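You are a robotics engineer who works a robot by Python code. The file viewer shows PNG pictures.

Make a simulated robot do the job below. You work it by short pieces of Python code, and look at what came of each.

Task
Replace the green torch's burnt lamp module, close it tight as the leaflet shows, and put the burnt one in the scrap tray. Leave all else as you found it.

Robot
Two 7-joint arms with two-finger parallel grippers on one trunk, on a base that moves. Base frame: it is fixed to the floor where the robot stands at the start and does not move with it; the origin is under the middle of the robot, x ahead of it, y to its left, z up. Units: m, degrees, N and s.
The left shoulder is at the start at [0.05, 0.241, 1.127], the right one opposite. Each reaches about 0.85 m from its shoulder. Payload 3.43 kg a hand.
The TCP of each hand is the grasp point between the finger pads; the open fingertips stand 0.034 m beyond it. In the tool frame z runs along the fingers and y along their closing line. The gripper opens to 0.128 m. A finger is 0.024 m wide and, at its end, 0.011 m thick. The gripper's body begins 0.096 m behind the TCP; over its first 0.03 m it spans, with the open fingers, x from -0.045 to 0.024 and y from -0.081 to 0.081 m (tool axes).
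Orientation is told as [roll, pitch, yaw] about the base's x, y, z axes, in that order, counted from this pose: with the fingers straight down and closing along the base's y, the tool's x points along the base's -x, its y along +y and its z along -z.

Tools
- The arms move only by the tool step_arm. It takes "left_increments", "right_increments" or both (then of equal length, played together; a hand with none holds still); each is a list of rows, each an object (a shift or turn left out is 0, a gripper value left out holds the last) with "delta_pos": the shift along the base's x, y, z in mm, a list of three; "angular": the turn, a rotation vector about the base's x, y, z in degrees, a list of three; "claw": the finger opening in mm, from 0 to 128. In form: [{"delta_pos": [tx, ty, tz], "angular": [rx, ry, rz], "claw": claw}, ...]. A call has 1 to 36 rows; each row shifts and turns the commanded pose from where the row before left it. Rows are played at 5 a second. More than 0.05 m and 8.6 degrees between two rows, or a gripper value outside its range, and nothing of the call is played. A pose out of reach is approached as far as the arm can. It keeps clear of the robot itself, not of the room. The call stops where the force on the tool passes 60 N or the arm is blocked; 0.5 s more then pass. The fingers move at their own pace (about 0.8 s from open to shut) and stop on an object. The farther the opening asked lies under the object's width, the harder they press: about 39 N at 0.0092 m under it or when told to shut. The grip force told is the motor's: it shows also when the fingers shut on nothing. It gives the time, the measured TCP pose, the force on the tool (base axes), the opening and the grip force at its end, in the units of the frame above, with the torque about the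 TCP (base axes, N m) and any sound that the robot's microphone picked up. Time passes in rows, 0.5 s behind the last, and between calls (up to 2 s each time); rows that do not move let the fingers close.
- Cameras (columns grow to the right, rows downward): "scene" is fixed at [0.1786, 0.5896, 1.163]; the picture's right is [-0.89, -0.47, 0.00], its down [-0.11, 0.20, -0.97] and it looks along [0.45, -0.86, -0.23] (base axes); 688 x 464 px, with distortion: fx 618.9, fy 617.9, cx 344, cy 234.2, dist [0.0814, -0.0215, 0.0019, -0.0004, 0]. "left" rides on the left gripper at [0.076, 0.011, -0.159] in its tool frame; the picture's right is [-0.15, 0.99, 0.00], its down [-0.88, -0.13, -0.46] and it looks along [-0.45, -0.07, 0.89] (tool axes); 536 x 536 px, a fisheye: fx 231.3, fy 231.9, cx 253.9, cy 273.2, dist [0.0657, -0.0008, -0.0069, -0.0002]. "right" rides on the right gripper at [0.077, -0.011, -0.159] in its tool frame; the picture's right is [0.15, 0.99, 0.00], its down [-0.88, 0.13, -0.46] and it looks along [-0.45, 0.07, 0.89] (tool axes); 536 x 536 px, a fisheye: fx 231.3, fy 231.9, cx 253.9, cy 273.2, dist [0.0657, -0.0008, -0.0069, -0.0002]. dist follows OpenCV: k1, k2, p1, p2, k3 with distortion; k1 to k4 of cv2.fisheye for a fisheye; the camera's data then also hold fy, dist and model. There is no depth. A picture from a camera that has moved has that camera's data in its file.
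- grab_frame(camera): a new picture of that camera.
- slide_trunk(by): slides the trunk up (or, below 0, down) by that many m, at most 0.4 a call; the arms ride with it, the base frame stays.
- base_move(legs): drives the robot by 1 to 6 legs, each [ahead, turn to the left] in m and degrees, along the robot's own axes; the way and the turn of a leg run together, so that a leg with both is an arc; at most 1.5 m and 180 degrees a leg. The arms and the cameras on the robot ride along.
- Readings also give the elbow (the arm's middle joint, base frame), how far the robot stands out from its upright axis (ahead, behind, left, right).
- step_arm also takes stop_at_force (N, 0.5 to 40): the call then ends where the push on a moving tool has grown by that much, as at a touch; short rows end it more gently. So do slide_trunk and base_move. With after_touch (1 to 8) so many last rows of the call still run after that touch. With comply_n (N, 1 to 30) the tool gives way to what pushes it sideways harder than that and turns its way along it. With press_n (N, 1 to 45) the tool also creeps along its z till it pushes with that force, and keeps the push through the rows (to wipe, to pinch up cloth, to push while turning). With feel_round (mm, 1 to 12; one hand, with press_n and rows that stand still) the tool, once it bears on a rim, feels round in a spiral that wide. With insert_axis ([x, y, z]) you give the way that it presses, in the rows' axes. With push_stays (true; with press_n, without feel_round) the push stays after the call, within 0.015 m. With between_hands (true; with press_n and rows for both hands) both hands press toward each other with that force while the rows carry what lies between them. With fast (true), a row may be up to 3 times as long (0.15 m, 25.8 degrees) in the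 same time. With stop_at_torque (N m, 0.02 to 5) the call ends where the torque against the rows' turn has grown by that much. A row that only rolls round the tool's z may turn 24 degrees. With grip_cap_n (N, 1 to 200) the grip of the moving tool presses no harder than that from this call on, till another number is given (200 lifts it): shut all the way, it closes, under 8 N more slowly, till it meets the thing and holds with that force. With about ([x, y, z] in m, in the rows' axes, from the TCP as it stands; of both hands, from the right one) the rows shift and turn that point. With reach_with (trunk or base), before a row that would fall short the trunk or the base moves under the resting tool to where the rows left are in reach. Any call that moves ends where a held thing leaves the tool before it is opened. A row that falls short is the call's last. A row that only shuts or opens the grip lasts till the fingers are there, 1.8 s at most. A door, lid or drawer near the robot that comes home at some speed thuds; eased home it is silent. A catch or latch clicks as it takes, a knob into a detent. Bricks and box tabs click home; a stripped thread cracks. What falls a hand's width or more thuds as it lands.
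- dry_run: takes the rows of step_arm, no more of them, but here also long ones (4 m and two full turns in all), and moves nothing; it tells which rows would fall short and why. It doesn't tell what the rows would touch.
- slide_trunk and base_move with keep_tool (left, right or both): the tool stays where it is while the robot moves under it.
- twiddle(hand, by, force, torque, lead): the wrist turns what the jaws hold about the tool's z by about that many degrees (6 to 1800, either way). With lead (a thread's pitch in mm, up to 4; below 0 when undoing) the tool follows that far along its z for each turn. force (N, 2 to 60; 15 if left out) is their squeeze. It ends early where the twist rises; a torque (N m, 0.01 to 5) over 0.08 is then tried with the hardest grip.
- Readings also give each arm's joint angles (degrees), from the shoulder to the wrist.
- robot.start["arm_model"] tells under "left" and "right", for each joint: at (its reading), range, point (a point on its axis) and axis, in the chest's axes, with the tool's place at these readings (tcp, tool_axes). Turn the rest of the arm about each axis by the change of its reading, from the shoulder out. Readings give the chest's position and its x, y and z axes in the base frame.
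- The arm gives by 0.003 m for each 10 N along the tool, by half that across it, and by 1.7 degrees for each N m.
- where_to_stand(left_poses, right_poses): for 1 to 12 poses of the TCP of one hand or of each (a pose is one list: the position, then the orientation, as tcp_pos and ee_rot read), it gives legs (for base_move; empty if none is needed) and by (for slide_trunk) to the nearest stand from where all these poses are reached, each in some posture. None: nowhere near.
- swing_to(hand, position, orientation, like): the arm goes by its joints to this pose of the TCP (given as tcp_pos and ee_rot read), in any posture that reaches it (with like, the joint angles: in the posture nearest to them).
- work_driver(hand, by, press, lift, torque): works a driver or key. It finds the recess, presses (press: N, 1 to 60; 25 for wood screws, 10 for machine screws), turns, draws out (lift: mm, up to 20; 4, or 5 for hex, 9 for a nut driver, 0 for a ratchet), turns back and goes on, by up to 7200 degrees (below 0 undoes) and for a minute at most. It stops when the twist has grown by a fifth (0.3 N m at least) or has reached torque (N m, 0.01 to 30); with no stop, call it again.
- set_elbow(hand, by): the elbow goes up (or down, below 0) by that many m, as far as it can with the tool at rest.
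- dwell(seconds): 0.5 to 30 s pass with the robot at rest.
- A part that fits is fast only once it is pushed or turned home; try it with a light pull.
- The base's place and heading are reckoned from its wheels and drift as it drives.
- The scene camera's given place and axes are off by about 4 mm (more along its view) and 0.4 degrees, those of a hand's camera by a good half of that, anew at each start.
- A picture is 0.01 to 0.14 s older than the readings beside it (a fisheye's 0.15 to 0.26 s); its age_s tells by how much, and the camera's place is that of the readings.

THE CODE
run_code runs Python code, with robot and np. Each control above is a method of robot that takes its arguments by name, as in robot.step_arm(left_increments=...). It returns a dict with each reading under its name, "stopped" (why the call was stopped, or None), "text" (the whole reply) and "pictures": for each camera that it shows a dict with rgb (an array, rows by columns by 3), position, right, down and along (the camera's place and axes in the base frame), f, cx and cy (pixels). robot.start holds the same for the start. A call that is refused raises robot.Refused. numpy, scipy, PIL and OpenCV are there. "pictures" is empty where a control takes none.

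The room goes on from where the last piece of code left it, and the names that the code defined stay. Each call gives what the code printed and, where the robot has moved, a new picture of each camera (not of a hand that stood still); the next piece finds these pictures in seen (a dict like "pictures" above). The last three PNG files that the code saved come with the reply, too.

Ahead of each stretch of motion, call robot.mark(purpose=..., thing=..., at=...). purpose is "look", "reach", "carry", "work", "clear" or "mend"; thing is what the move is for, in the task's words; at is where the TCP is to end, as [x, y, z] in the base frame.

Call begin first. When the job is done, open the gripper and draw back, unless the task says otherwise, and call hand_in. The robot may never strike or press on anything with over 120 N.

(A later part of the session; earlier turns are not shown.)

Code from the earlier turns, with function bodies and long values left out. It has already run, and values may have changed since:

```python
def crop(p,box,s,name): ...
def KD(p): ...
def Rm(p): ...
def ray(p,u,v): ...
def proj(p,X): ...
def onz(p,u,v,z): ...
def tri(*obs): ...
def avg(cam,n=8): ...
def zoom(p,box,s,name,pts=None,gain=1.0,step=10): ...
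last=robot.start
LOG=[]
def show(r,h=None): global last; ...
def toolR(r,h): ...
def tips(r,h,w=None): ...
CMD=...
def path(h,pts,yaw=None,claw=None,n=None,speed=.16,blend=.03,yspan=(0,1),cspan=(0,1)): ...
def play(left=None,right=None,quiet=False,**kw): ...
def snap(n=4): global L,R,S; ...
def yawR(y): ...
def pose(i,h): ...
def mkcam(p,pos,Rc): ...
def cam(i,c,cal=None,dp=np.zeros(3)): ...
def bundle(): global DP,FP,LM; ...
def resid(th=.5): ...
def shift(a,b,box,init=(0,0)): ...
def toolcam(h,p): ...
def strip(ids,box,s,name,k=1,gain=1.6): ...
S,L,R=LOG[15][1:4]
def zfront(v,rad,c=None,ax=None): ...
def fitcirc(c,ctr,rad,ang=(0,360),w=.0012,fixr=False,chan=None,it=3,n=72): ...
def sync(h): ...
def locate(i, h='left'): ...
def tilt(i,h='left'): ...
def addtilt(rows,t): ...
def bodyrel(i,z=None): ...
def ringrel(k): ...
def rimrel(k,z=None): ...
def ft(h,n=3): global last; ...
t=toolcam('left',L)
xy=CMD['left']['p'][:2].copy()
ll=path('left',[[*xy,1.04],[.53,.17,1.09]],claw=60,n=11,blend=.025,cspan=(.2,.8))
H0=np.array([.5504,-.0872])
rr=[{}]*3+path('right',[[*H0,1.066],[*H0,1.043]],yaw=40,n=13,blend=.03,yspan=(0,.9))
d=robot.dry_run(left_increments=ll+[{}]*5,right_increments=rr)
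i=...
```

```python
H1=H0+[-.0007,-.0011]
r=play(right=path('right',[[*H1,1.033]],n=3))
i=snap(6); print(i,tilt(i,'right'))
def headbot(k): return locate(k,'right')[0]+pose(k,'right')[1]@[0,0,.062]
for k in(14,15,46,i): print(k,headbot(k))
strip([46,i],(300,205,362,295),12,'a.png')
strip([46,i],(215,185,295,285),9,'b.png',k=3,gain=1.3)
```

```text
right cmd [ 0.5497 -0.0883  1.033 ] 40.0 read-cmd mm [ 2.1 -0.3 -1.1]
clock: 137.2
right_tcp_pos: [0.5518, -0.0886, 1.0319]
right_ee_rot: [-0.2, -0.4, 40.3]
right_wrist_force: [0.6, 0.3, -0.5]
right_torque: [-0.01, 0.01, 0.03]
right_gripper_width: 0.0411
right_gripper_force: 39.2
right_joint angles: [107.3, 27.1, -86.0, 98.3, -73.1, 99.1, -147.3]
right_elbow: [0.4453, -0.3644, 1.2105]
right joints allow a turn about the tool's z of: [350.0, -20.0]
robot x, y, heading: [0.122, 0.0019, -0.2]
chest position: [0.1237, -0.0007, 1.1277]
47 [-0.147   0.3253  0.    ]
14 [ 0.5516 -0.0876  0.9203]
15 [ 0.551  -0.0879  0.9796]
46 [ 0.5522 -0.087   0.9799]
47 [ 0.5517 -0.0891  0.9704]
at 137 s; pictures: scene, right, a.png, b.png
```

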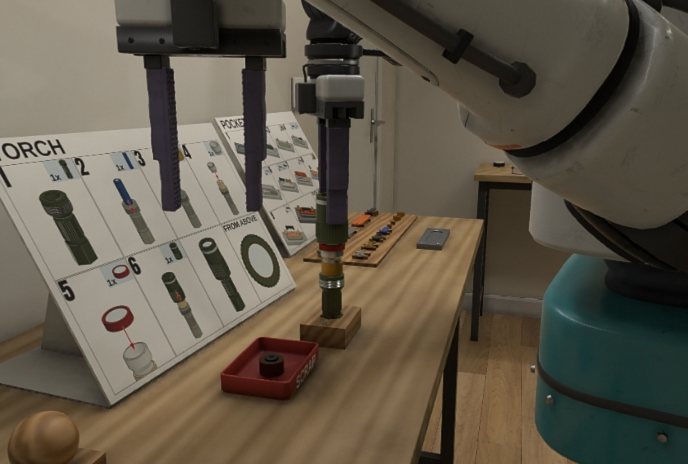

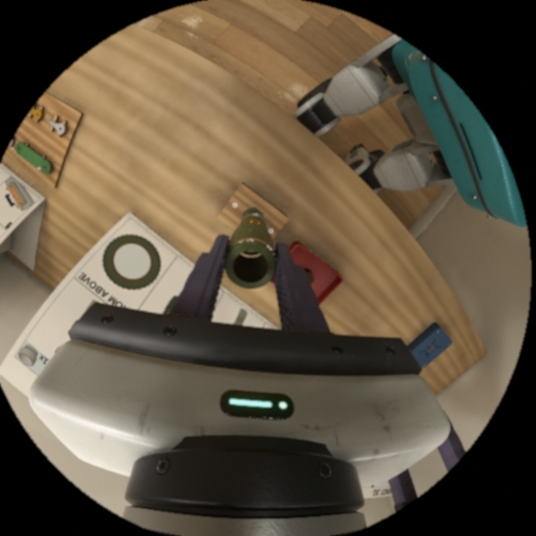

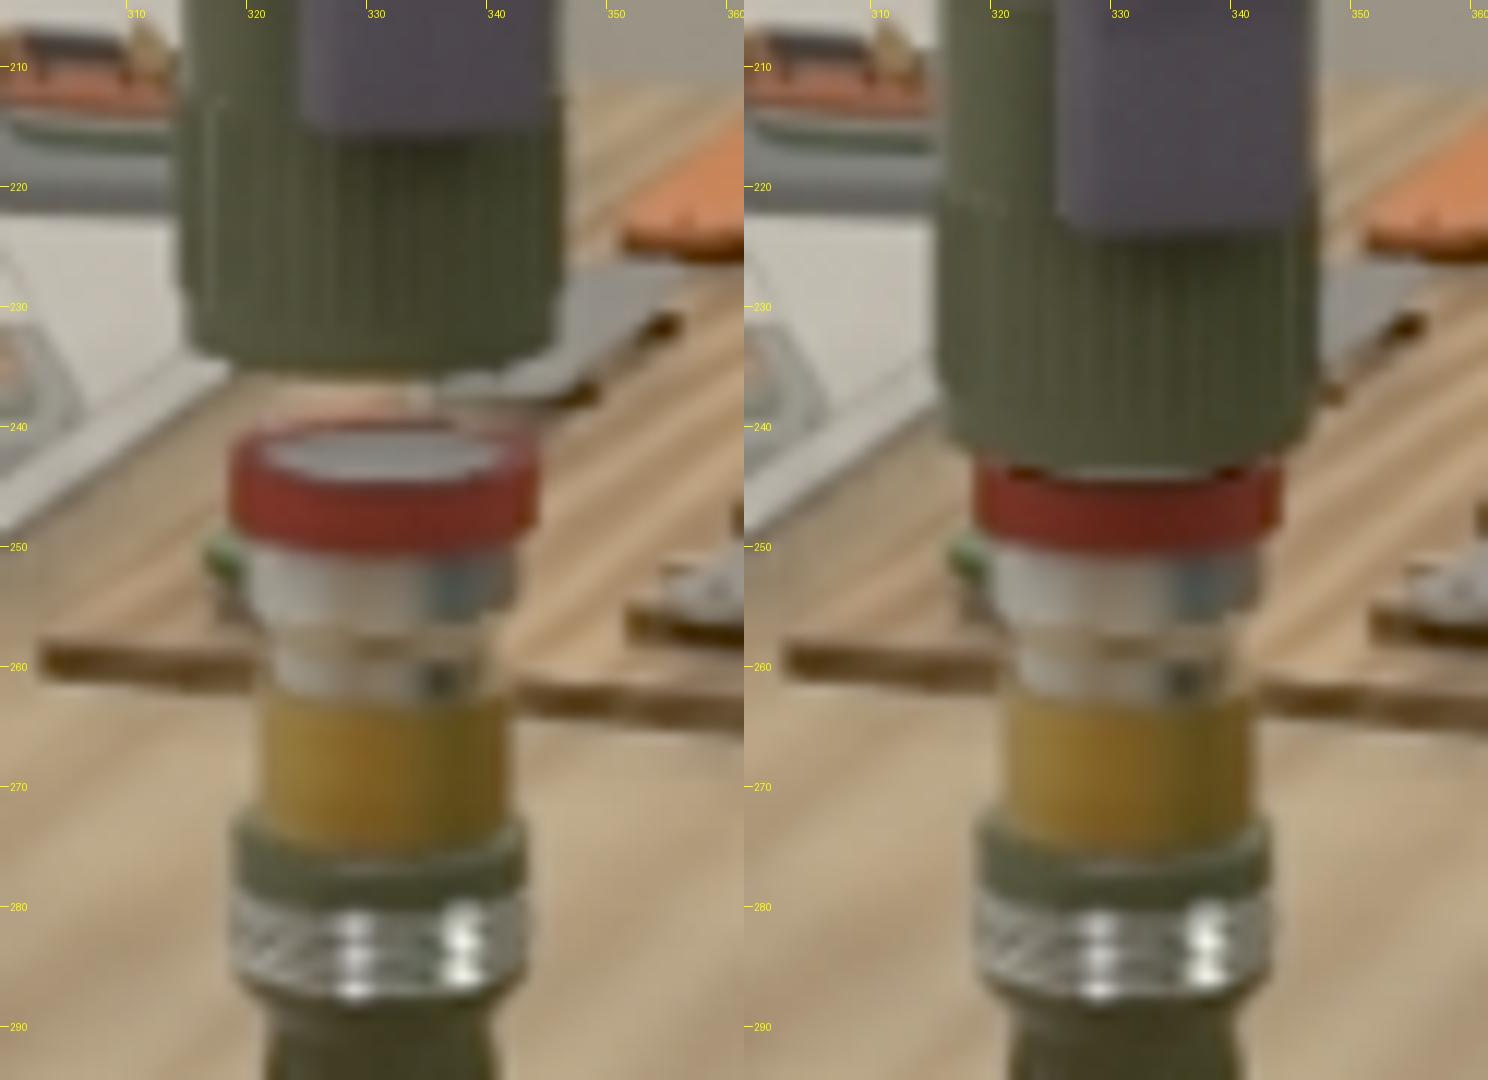

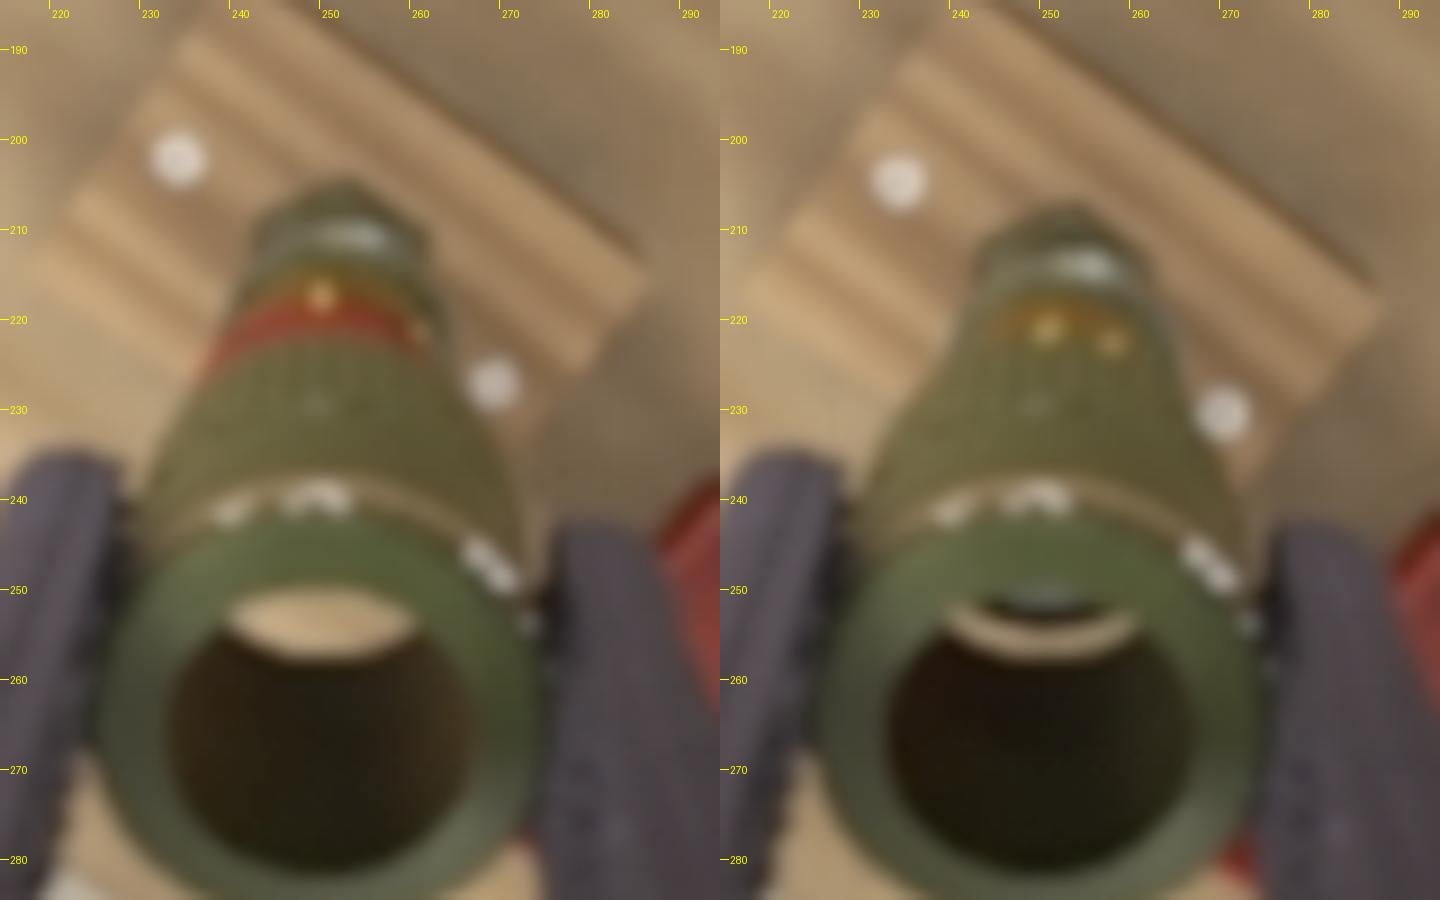

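```python
r=play(right=[dict(delta_pos=[0,.15,-3])]*2+[dict(delta_pos=[-.02,.13,-5])]*7,stop_at_force=3)
if r['stopped']:
    xy=CMD['right']['p'][:2].copy(); sync('right'); CMD['right']['p'][:2]=xy
i=snap(6); print(i,tilt(i,'right'))
for k in(14,47,i): print(k,headbot(k))
strip([14,i],(300,225,362,315),12,'a.png')
strip([14,i],(215,185,295,295),9,'b.png',k=3,gain=1.3)
```

```text
right cmd [ 0.5496 -0.0871  0.992 ] 40.0 read-cmd mm [ 1.34 -0.21 -0.6 ]
clock: 139.6
right_tcp_pos: [0.5509, -0.0873, 0.9914]
right_ee_rot: [-0.2, -0.4, 40.3]
right_wrist_force: [-0.3, -0.5, 0.3]
right_torque: [0.03, -0.01, -0.01]
right_gripper_width: 0.0411
right_gripper_force: 39.1
right_joint angles: [104.4, 27.9, -89.2, 101.2, -76.3, 94.8, -146.5]
right_elbow: [0.4494, -0.3697, 1.1962]
right joints allow a turn about the tool's z of: [350.0, -20.0]
robot x, y, heading: [0.122, 0.0019, -0.2]
chest position: [0.125, 0.0003, 1.1259]
48 [-0.0788  0.3504  0.    ]
14 [ 0.5516 -0.0876  0.9203]
47 [ 0.5517 -0.0891  0.9704]
48 [ 0.5519 -0.0883  0.9296]
at 140 s; pictures: scene, right, a.png, b.png
```

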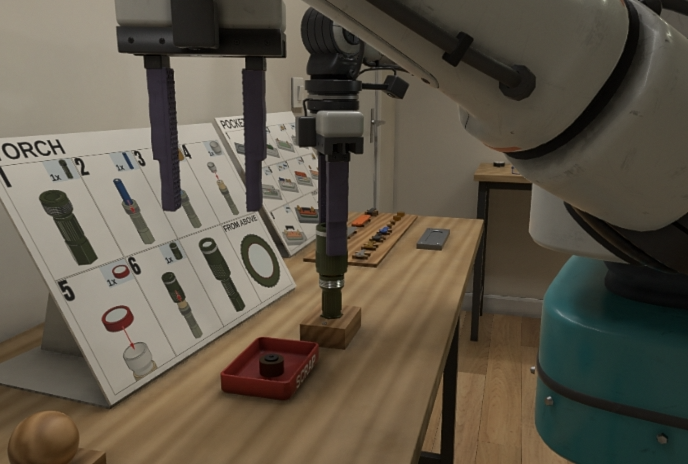

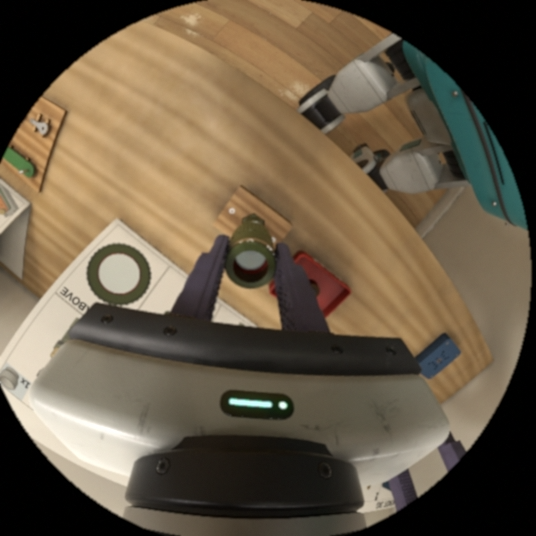

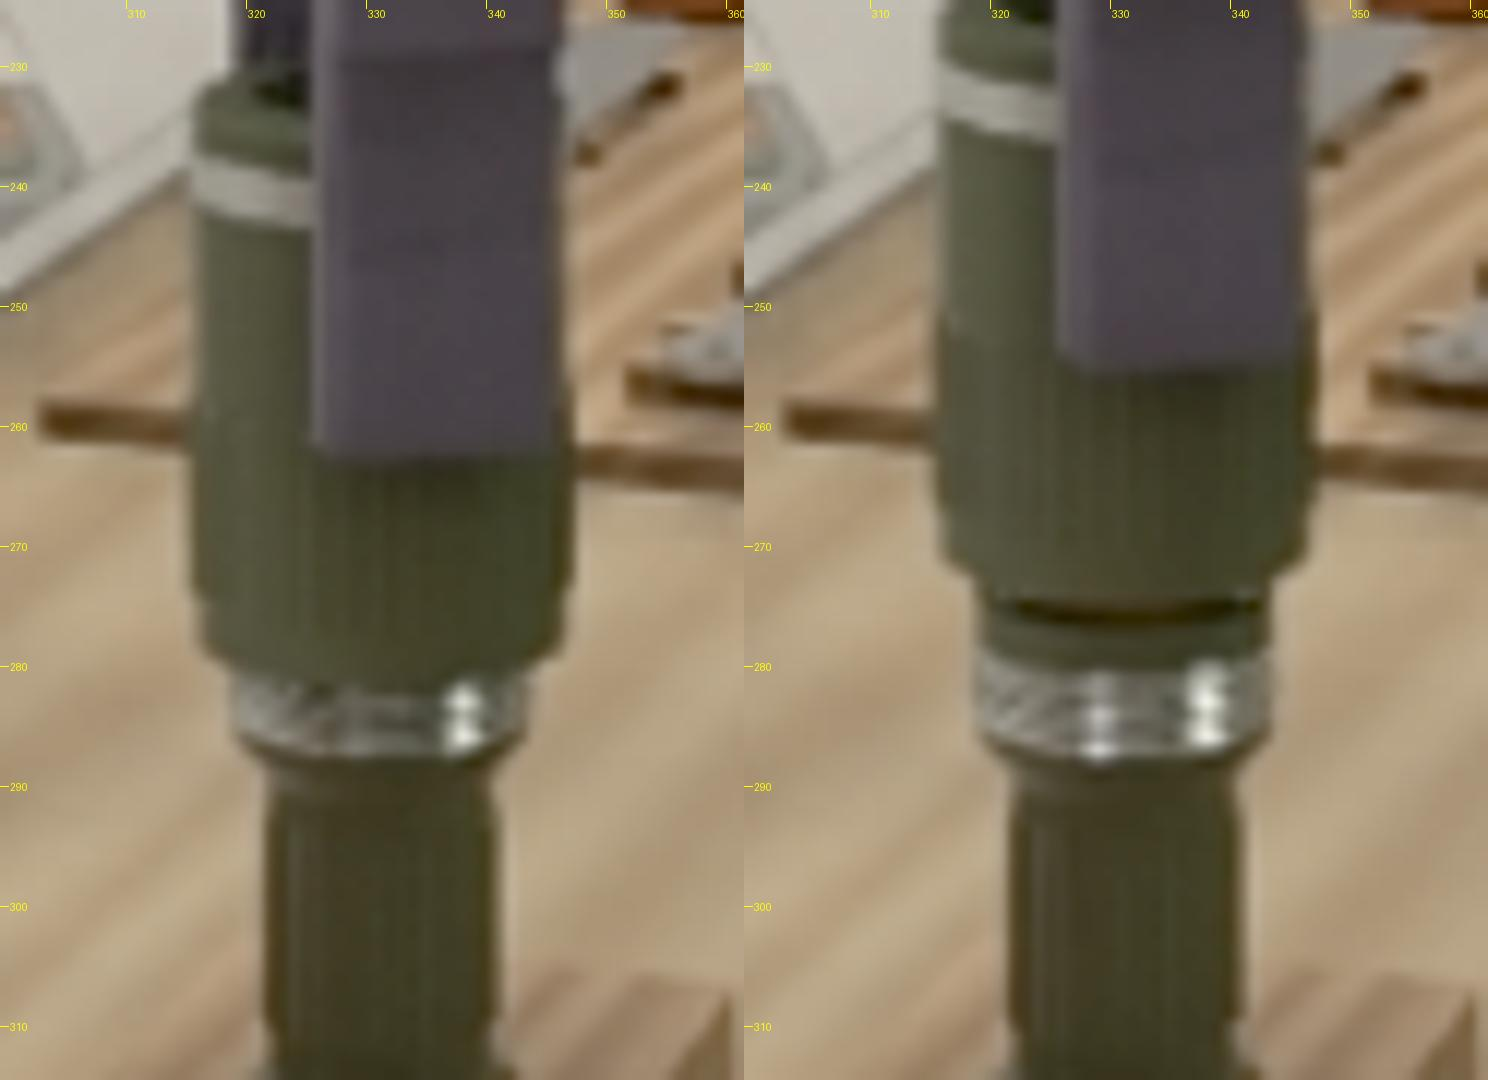

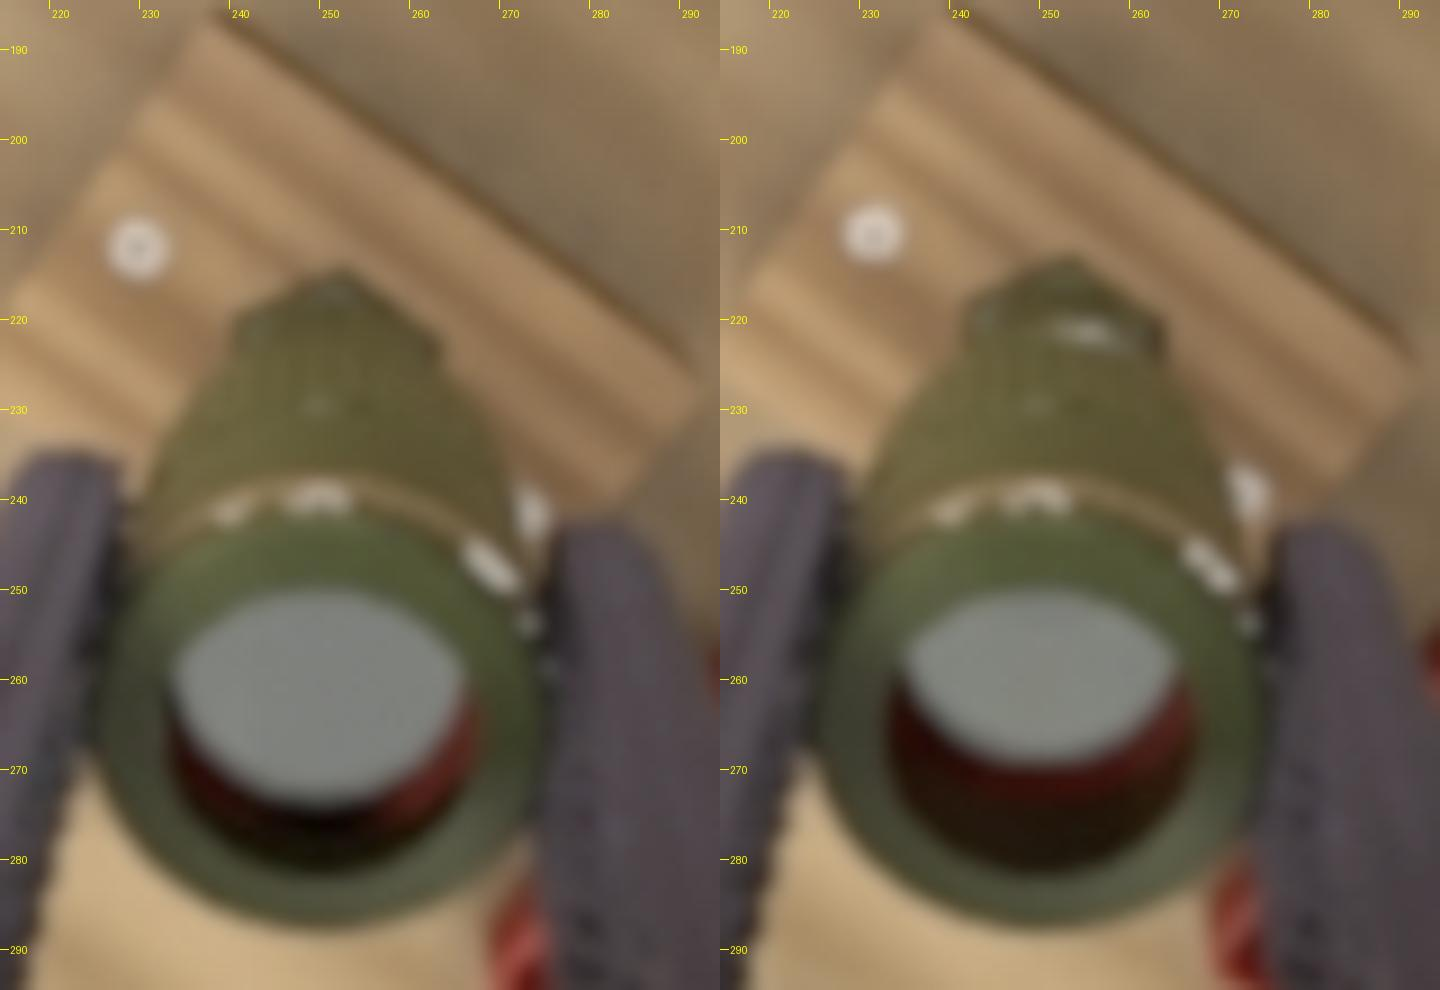

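```python
r=play(right=[dict(delta_pos=[-.15,.9,-2])]+[dict(delta_pos=[0,0,-2])]*9,stop_at_force=3.5)
if r['stopped']:
    xy=CMD['right']['p'][:2].copy(); sync('right'); CMD['right']['p'][:2]=xy
i=snap(4); print(i,tilt(i,'right'))
for k in(13,14,i): print(k,headbot(k))
strip([13,14,i],(308,225,356,305),11,'a.png')
strip([14,i],(215,185,295,295),9,'b.png',k=3,gain=1.3)
```

```text
right cmd [ 0.5494 -0.0862  0.972 ] 40.0 read-cmd mm [ 2.19 -0.31  5.9 ]
clock: 141.9
right_tcp_pos: [0.5516, -0.0865, 0.9779]
right_ee_rot: [-0.2, -0.4, 40.3]
right_wrist_force: [0.3, 0.2, -0.6]
right_torque: [-0.01, 0.02, -0.03]
right_gripper_width: 0.0411
right_gripper_force: 38.9
right_joint angles: [103.1, 28.0, -89.8, 102.0, -77.7, 93.6, -146.0]
right_elbow: [0.4493, -0.3713, 1.1883]
right joints allow a turn about the tool's z of: [350.0, -20.0]
robot x, y, heading: [0.122, 0.0019, -0.2]
chest position: [0.1248, 0.0003, 1.1258]
stopped in row 9 (right hand): the force on the tool changed by as much as was asked; the commanded pose now lies on the row's line, as far along as the tool got
STOPPED stopped in row 9 (right hand): the force on the tool changed by as much as was asked; the commanded pose now lies on the row's line, as far along as the tool got
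sync [ 0.5512 -0.087   0.9782]
49 [-0.115   0.3826  0.    ]
13 [ 0.5521 -0.0876  0.916 ]
14 [ 0.5516 -0.0876  0.9203]
49 [ 0.5517 -0.0872  0.9162]
at 142 s; pictures: scene, right, a.png, b.png
```

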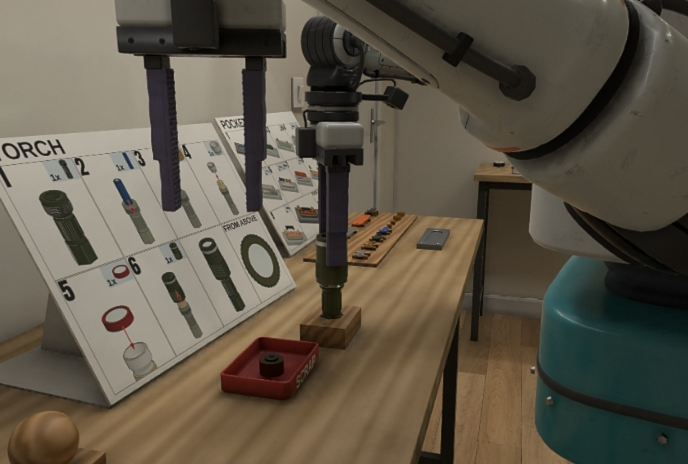

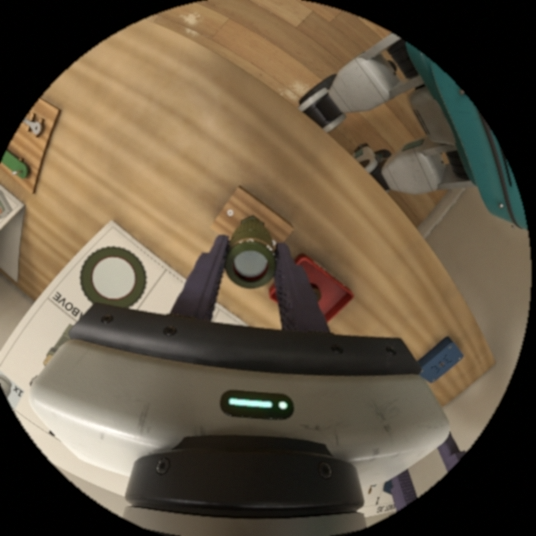

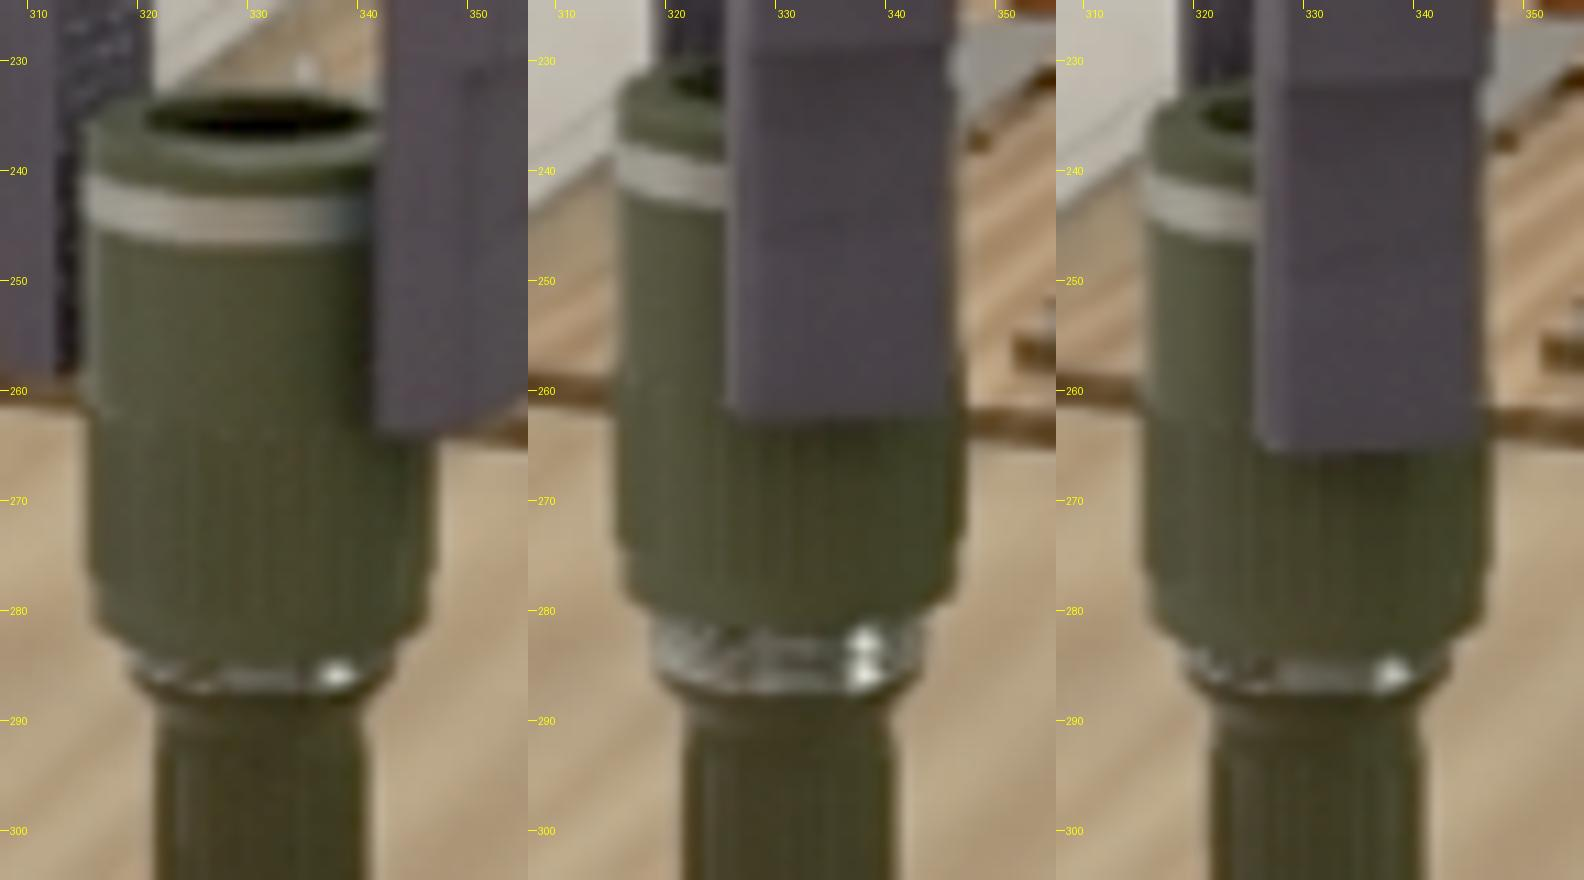

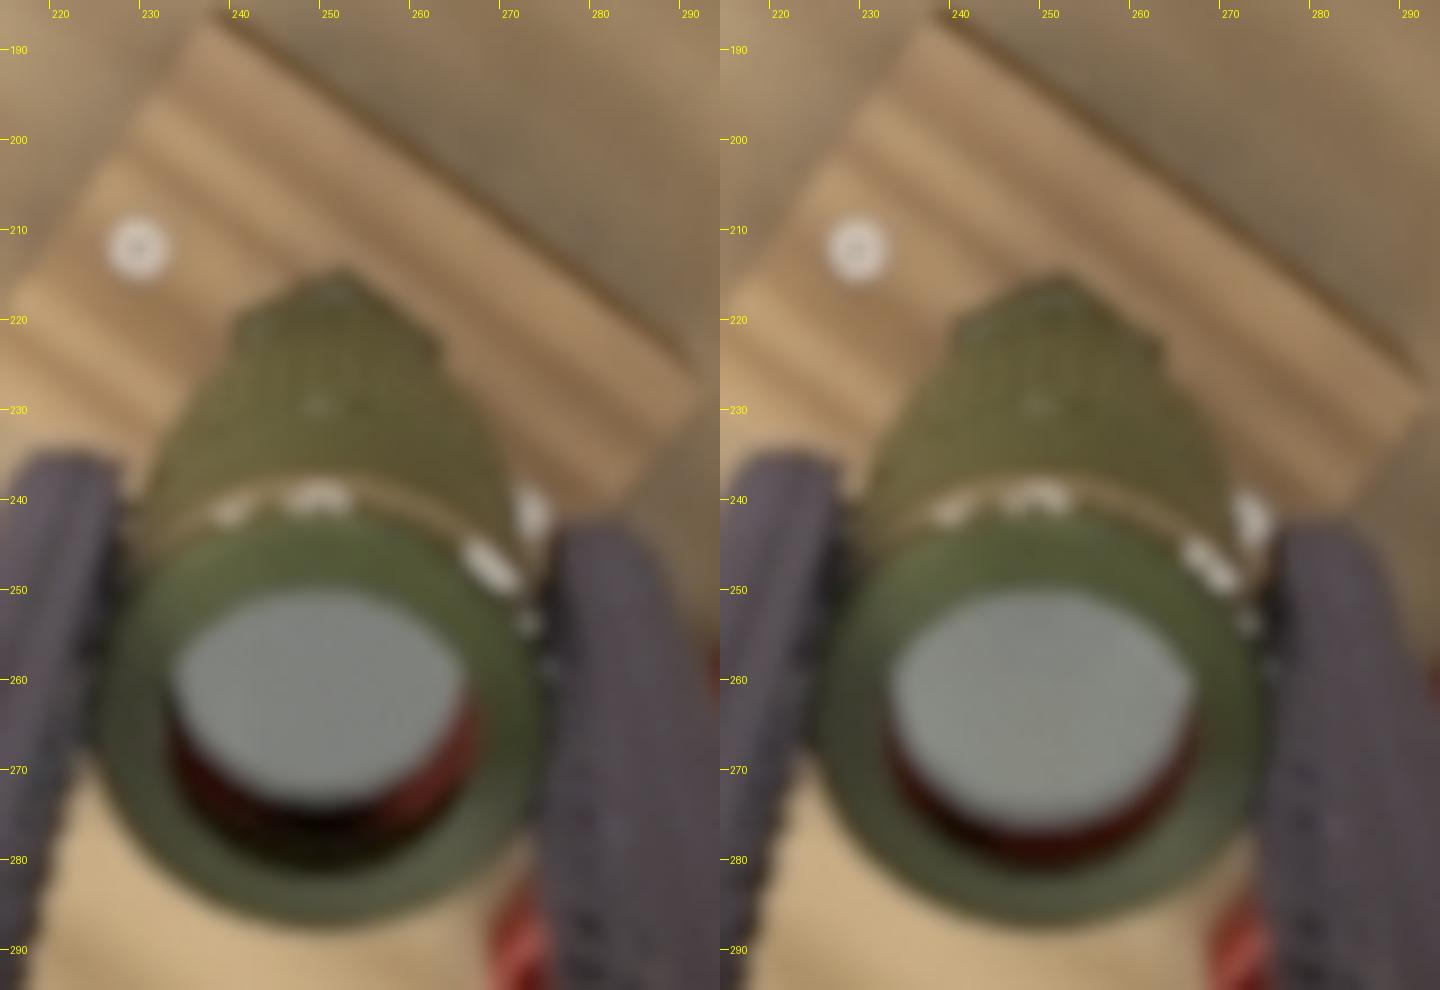

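```python
CMD['right']['p'][:2]=[.5513,-.0871]
robot.mark(purpose='work',thing="green torch's head",at=[.5513,-.0871,.972])
def turn(yaw,n,dz=0):
    rows=path('right',[CMD['right']['p']+[0,0,dz]],yaw=yaw,n=n)
    return rows
r=play(right=[{}]+turn(-275,17),press_n=5,stop_at_torque=.4)
sync('right'); CMD['right']['p'][:2]=[.5513,-.0871]
i=snap(4); print(i,tilt(i,'right'),headbot(i))
strip([13,11,i],(308,225,356,320),11,'a.png')
```

```text
right cmd [ 0.5513 -0.0871  0.9782] -275.0 read-cmd mm [ 0.2    -0.8    -2.3926]
clock: 146.2
right_tcp_pos: [0.5515, -0.0879, 0.9758]
right_ee_rot: [-0.1, -0.2, 85.2]
right_wrist_force: [0.0, -0.9, 4.5]
right_torque: [-0.01, 0.07, 0.04]
right_gripper_width: 0.0411
right_gripper_force: 38.9
right_joint angles: [119.7, 25.3, -110.5, 101.7, -64.9, 78.6, 163.8]
right_elbow: [0.4272, -0.3566, 1.2646]
right joints allow a turn about the tool's z of: [30.0, -340.0]
robot x, y, heading: [0.122, 0.0019, -0.2]
chest position: [0.1246, 0.0003, 1.1259]
sync [ 0.5507 -0.087   0.976 ]
50 [-0.1933  0.0348  0.    ] [ 0.5524 -0.0872  0.914 ]
at 146 s; pictures: scene, right, a.png
```

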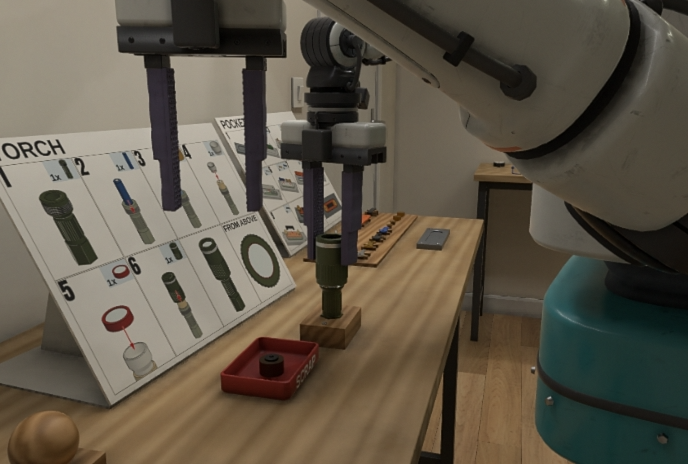

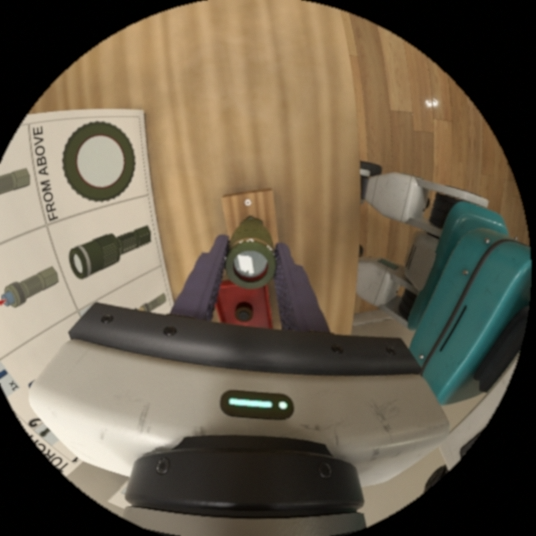

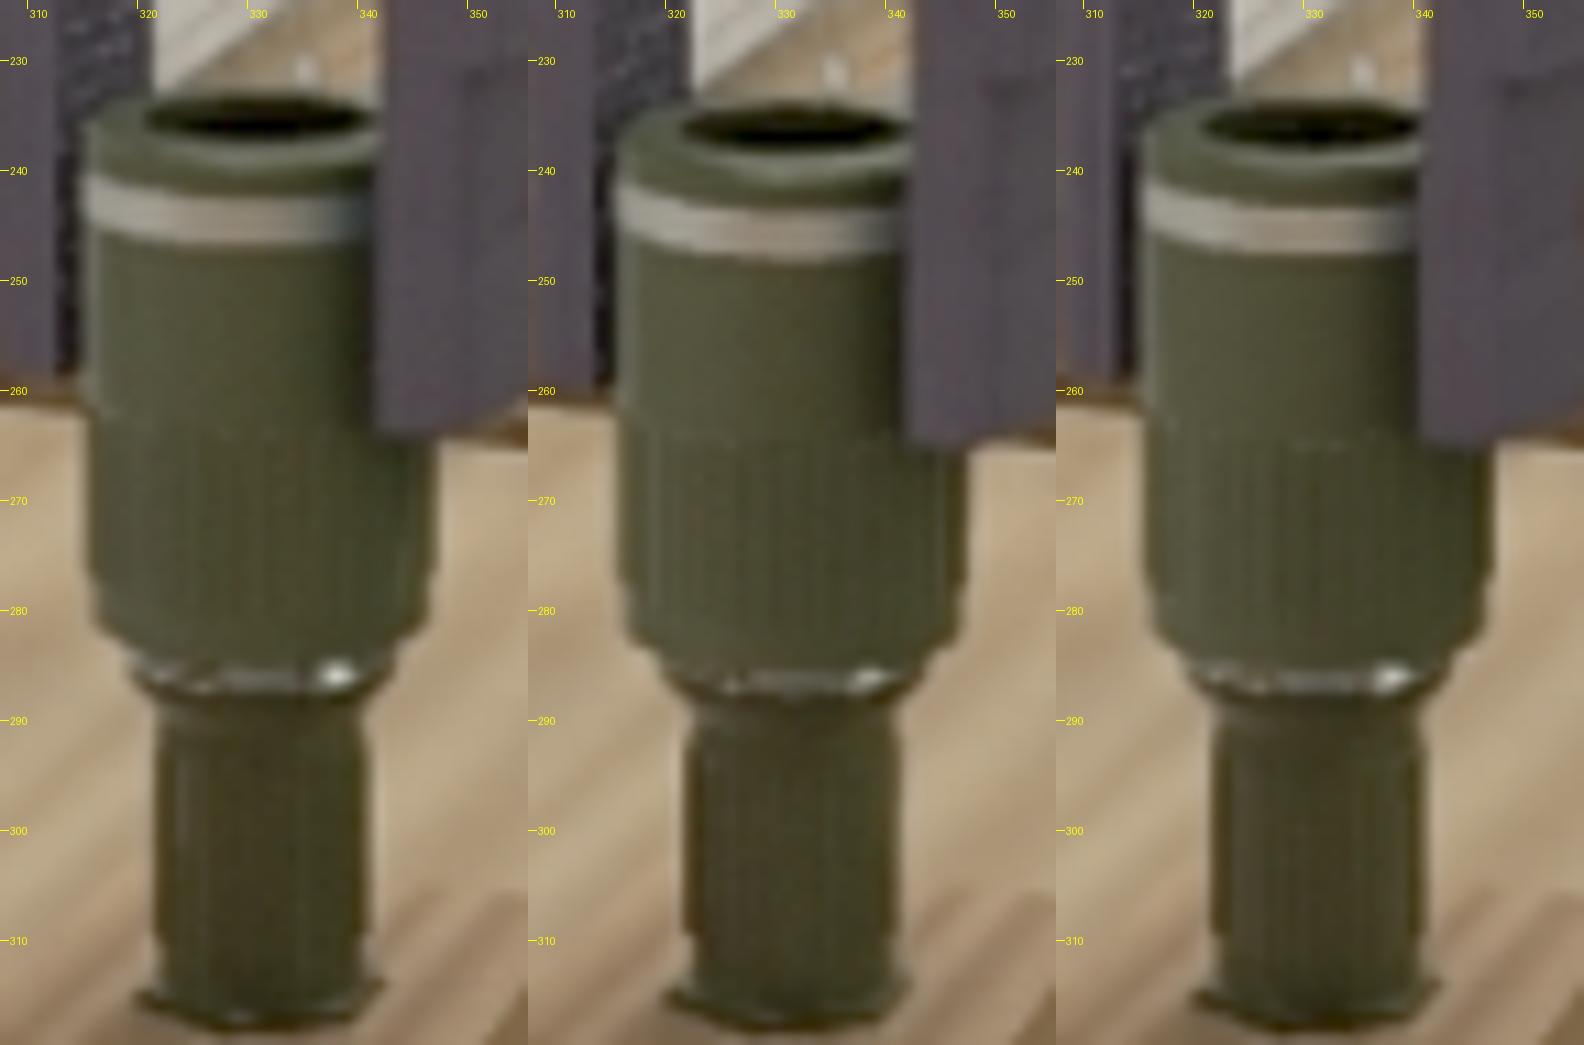

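```python
def regrip():
    global r
    p=CMD['right']['p']; tgt=[.5514,-.0872,p[2]]
    r=play(right=[dict(claw=51)]+path('right',[tgt],yaw=40,n=16)+[dict(claw=28)])
for k in range(3):
    regrip()
    if np.linalg.norm(r['right_wrist_force'])>6: break
    r=play(right=turn(-270,17),press_n=3,stop_at_torque=.4)
    xy=CMD['right']['p'][:2].copy(); sync('right'); CMD['right']['p'][:2]=(xy+CMD['right']['p'][:2])/2
    i=snap(3); print(i,'head over closed, px',shift(LOG[2][1],S,(319,243,338,253),(0,-2+k*.9)))
    if r['stopped']: break
strip([2,50,i],(308,225,356,320),11,'a.png')
```

```text
right cmd [ 0.5514 -0.0872  0.976 ] 40.0 read-cmd mm [-0.1     1.2    -1.0179]
clock: 151.6
right_tcp_pos: [0.5513, -0.086, 0.975]
right_ee_rot: [0.1, -0.2, 40.2]
right_wrist_force: [0.3, -0.7, 0.0]
right_torque: [0.05, 0.02, 0.03]
right_gripper_width: 0.0398
right_gripper_force: 38.7
right_joint angles: [99.0, 27.8, -85.4, 101.7, -80.3, 96.8, -145.4]
right_elbow: [0.4532, -0.3682, 1.1695]
right joints allow a turn about the tool's z of: [350.0, -20.0]
robot x, y, heading: [0.122, 0.0019, -0.2]
chest position: [0.1238, 0.0001, 1.1252]
right cmd [ 0.5514 -0.0872  0.976 ] -270.0 read-cmd mm [-0.3     1.     -3.2179]
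clock: 155.6
right_tcp_pos: [0.5511, -0.0862, 0.9728]
right_ee_rot: [-0.1, -0.3, 89.9]
right_wrist_force: [1.1, 0.2, 3.5]
right_torque: [-0.02, -0.02, 0.02]
right_gripper_width: 0.0398
right_gripper_force: 39.4
right_joint angles: [111.7, 27.2, -101.1, 101.8, -71.2, 85.3, 161.8]
right_elbow: [0.4407, -0.3657, 1.2294]
right joints allow a turn about the tool's z of: [10.0, -330.0]
robot x, y, heading: [0.122, 0.0019, -0.2]
chest position: [0.1237, 0.0002, 1.1252]
sync [ 0.5515 -0.0865  0.9738]
51 head over closed, px [ 0.369  -2.5841]
right cmd [ 0.5514 -0.0872  0.9738] 40.0 read-cmd mm [-0.3    1.3   -1.435]
clock: 160.5
right_tcp_pos: [0.5511, -0.0859, 0.9724]
right_ee_rot: [0.1, -0.3, 39.9]
right_wrist_force: [-0.2, -0.4, -0.5]
right_torque: [-0.01, 0.01, 0.04]
right_gripper_width: 0.0408
right_gripper_force: 38.7
right_joint angles: [95.6, 27.7, -81.9, 102.1, -82.9, 99.1, -144.6]
right_elbow: [0.4543, -0.3645, 1.1591]
right joints allow a turn about the tool's z of: [320.0, -20.0]
robot x, y, heading: [0.122, 0.0019, -0.2]
chest position: [0.1251, -0.0001, 1.1263]
right cmd [ 0.5514 -0.0872  0.9738] -270.0 read-cmd mm [-0.1   -0.4   -1.935]
clock: 164.5
right_tcp_pos: [0.5513, -0.0876, 0.9719]
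right_ee_rot: [-0.1, -0.3, 90.2]
right_wrist_force: [1.1, 0.2, 3.0]
right_torque: [0.01, 0.02, 0.04]
right_gripper_width: 0.0408
right_gripper_force: 39.0
right_joint angles: [104.9, 28.1, -93.4, 102.2, -76.4, 90.5, 163.4]
right_elbow: [0.448, -0.3694, 1.1987]
right joints allow a turn about the tool's z of: [10.0, -330.0]
robot x, y, heading: [0.122, 0.0019, -0.2]
chest position: [0.125, -0.0001, 1.1263]
sync [ 0.5514 -0.0876  0.9723]
52 head over closed, px [ 0.1383 -1.5448]
right cmd [ 0.5514 -0.0872  0.9723] 40.0 read-cmd mm [-0.4   -0.6   -0.485]
clock: 169.4
right_tcp_pos: [0.551, -0.0878, 0.9718]
right_ee_rot: [-0.2, -0.2, 40.2]
right_wrist_force: [-0.8, 0.1, -1.7]
right_torque: [0.02, 0.01, -0.01]
right_gripper_width: 0.0407
right_gripper_force: 39.4
right_joint angles: [92.8, 27.2, -78.5, 102.1, -84.9, 101.9, -144.6]
right_elbow: [0.4586, -0.3631, 1.1455]
right joints allow a turn about the tool's z of: [320.0, -20.0]
robot x, y, heading: [0.122, 0.0019, -0.2]
chest position: [0.1243, -0.0013, 1.1259]
right cmd [ 0.5514 -0.0872  0.9723] -270.0 read-cmd mm [ 0.    -0.2   -1.385]
clock: 173.5
right_tcp_pos: [0.5514, -0.0874, 0.9709]
right_ee_rot: [0.0, -0.1, 89.8]
right_wrist_force: [1.1, -0.1, 2.9]
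right_torque: [0.01, -0.05, 0.07]
right_gripper_width: 0.0407
right_gripper_force: 38.8
right_joint angles: [99.6, 28.1, -87.0, 102.1, -80.2, 95.4, 165.0]
right_elbow: [0.4533, -0.3697, 1.176]
right joints allow a turn about the tool's z of: [10.0, -330.0]
robot x, y, heading: [0.122, 0.0019, -0.2]
chest position: [0.1242, -0.0013, 1.1259]
sync [ 0.5509 -0.087   0.971 ]
53 head over closed, px [-0.0107 -0.5966]
at 173 s; pictures: scene, right, a.png
```

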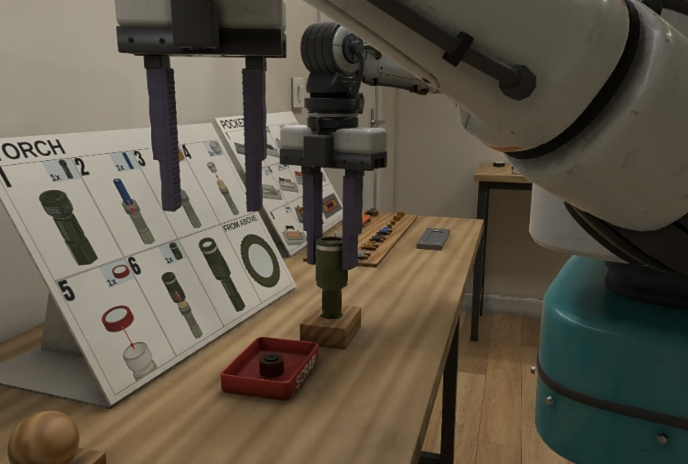

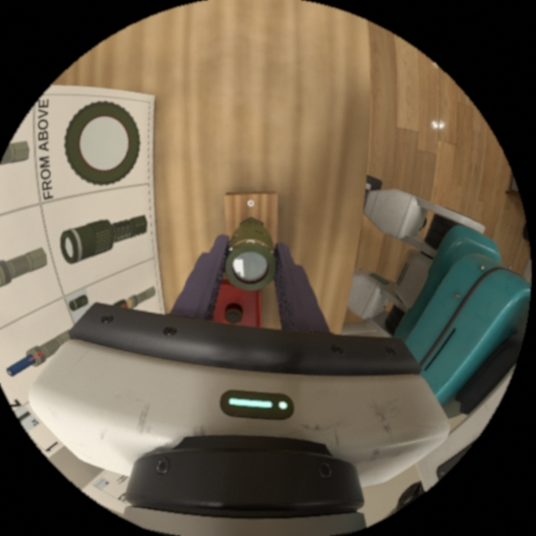

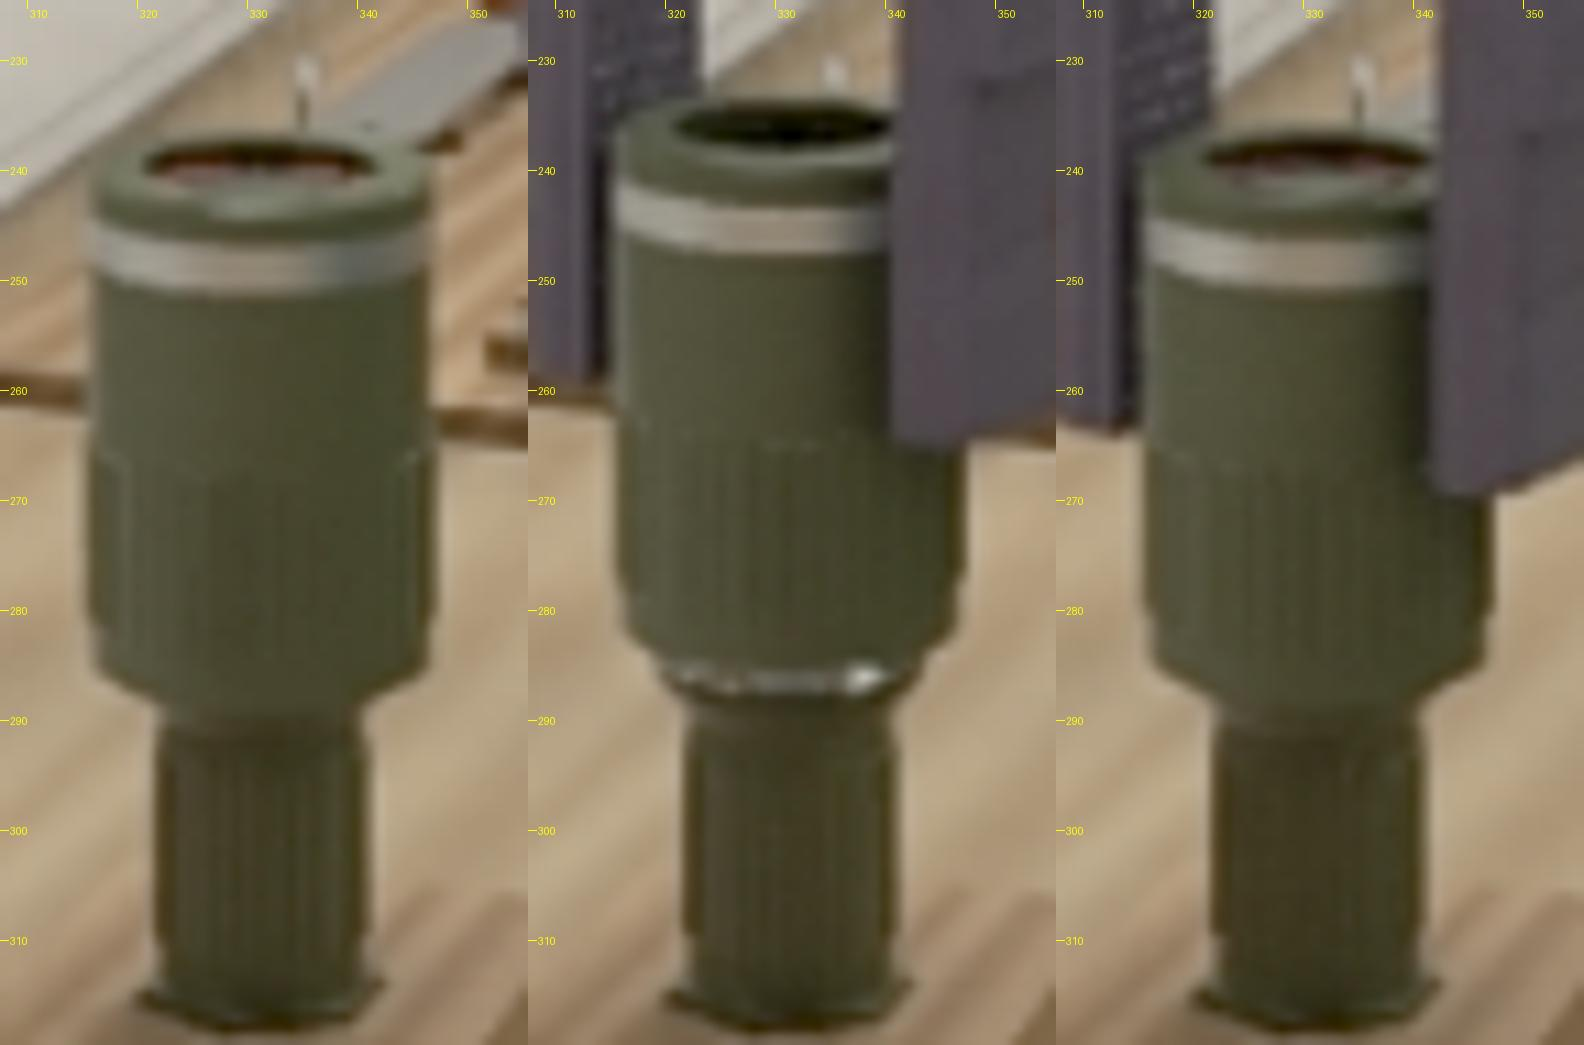

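```python
p=CMD['right']['p']
r=play(right=[dict(claw=51)]+path('right',[[.5514,-.0872,p[2]+.001]],yaw=-10,n=14)+[dict(claw=28)],grip_cap_n=16)
r=play(right=turn(-150,9),press_n=2,stop_at_torque=.3)
if not r['stopped']:
    r=play(right=[dict(angular=[0,0,-4])]*27,press_n=2,stop_at_torque=.3)
sync('right'); CMD['right']['yaw']=(r['right_ee_rot'][2]-60)%360-300
i=snap(4); print(i,CMD['right'],'head over closed, px',shift(LOG[2][1],S,(312,278,351,291)))
strip([2,53,i],(308,225,356,320),11,'a.png')
```

```text
right cmd [ 0.5514 -0.0872  0.972 ] -10.0 read-cmd mm [ 0.2     1.     -2.6611]
clock: 178.5
right_tcp_pos: [0.5516, -0.0862, 0.9693]
right_ee_rot: [-0.1, 0.1, -10.0]
right_wrist_force: [-1.5, 2.7, -0.5]
right_torque: [0.18, 0.09, 0.0]
right_gripper_width: 0.0412
right_gripper_force: 15.0
right_joint angles: [94.7, 27.3, -80.7, 101.8, -83.4, 100.4, -94.6]
right_elbow: [0.4556, -0.3644, 1.1494]
right joints allow a turn about the tool's z of: [270.0, -70.0]
robot x, y, heading: [0.122, 0.0019, -0.2]
chest position: [0.1249, 0.0, 1.1239]
right cmd [ 0.5514 -0.0872  0.972 ] -150.0 read-cmd mm [ 0.2    -0.1    -2.0611]
clock: 180.8
right_tcp_pos: [0.5516, -0.0873, 0.9699]
right_ee_rot: [-0.3, 0.1, -150.1]
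right_wrist_force: [1.1, 0.6, 2.9]
right_torque: [0.13, -0.14, 0.02]
right_gripper_width: 0.0412
right_gripper_force: 14.8
right_joint angles: [97.8, 27.9, -84.5, 101.8, -81.3, 97.3, 44.9]
right_elbow: [0.4551, -0.3711, 1.1612]
right joints allow a turn about the tool's z of: [130.0, -210.0]
robot x, y, heading: [0.122, 0.0019, -0.2]
chest position: [0.1249, 0.0001, 1.1239]
right cmd [ 0.5514 -0.0872  0.972 ] -258.0 read-cmd mm [-0.6     0.2    -1.6611]
clock: 186.4
right_tcp_pos: [0.5508, -0.087, 0.9703]
right_ee_rot: [-0.1, 0.0, 136.6]
right_wrist_force: [-0.6, 0.1, 0.0]
right_torque: [-0.01, -0.02, 0.01]
right_gripper_width: 0.0408
right_gripper_force: 15.4
right_joint angles: [100.0, 28.1, -87.3, 102.1, -79.9, 95.1, 117.9]
right_elbow: [0.4502, -0.3694, 1.1744]
right joints allow a turn about the tool's z of: [50.0, -290.0]
robot x, y, heading: [0.122, 0.0019, -0.2]
chest position: [0.1249, -0.0001, 1.1239]
stopped in row 20 (right hand): the torque grew by the amount asked; the commanded pose is now the measured one
STOPPED stopped in row 20 (right hand): the torque grew by the amount asked; the commanded pose is now the measured one
sync [ 0.5511 -0.0881  0.97  ]
54 {'p': array([ 0.5511, -0.0881,  0.97  ]), 'yaw': -223.4, 'claw': 28} head over closed, px [ 0.2938 -0.0247]
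at 186 s; pictures: scene, right, a.png
```

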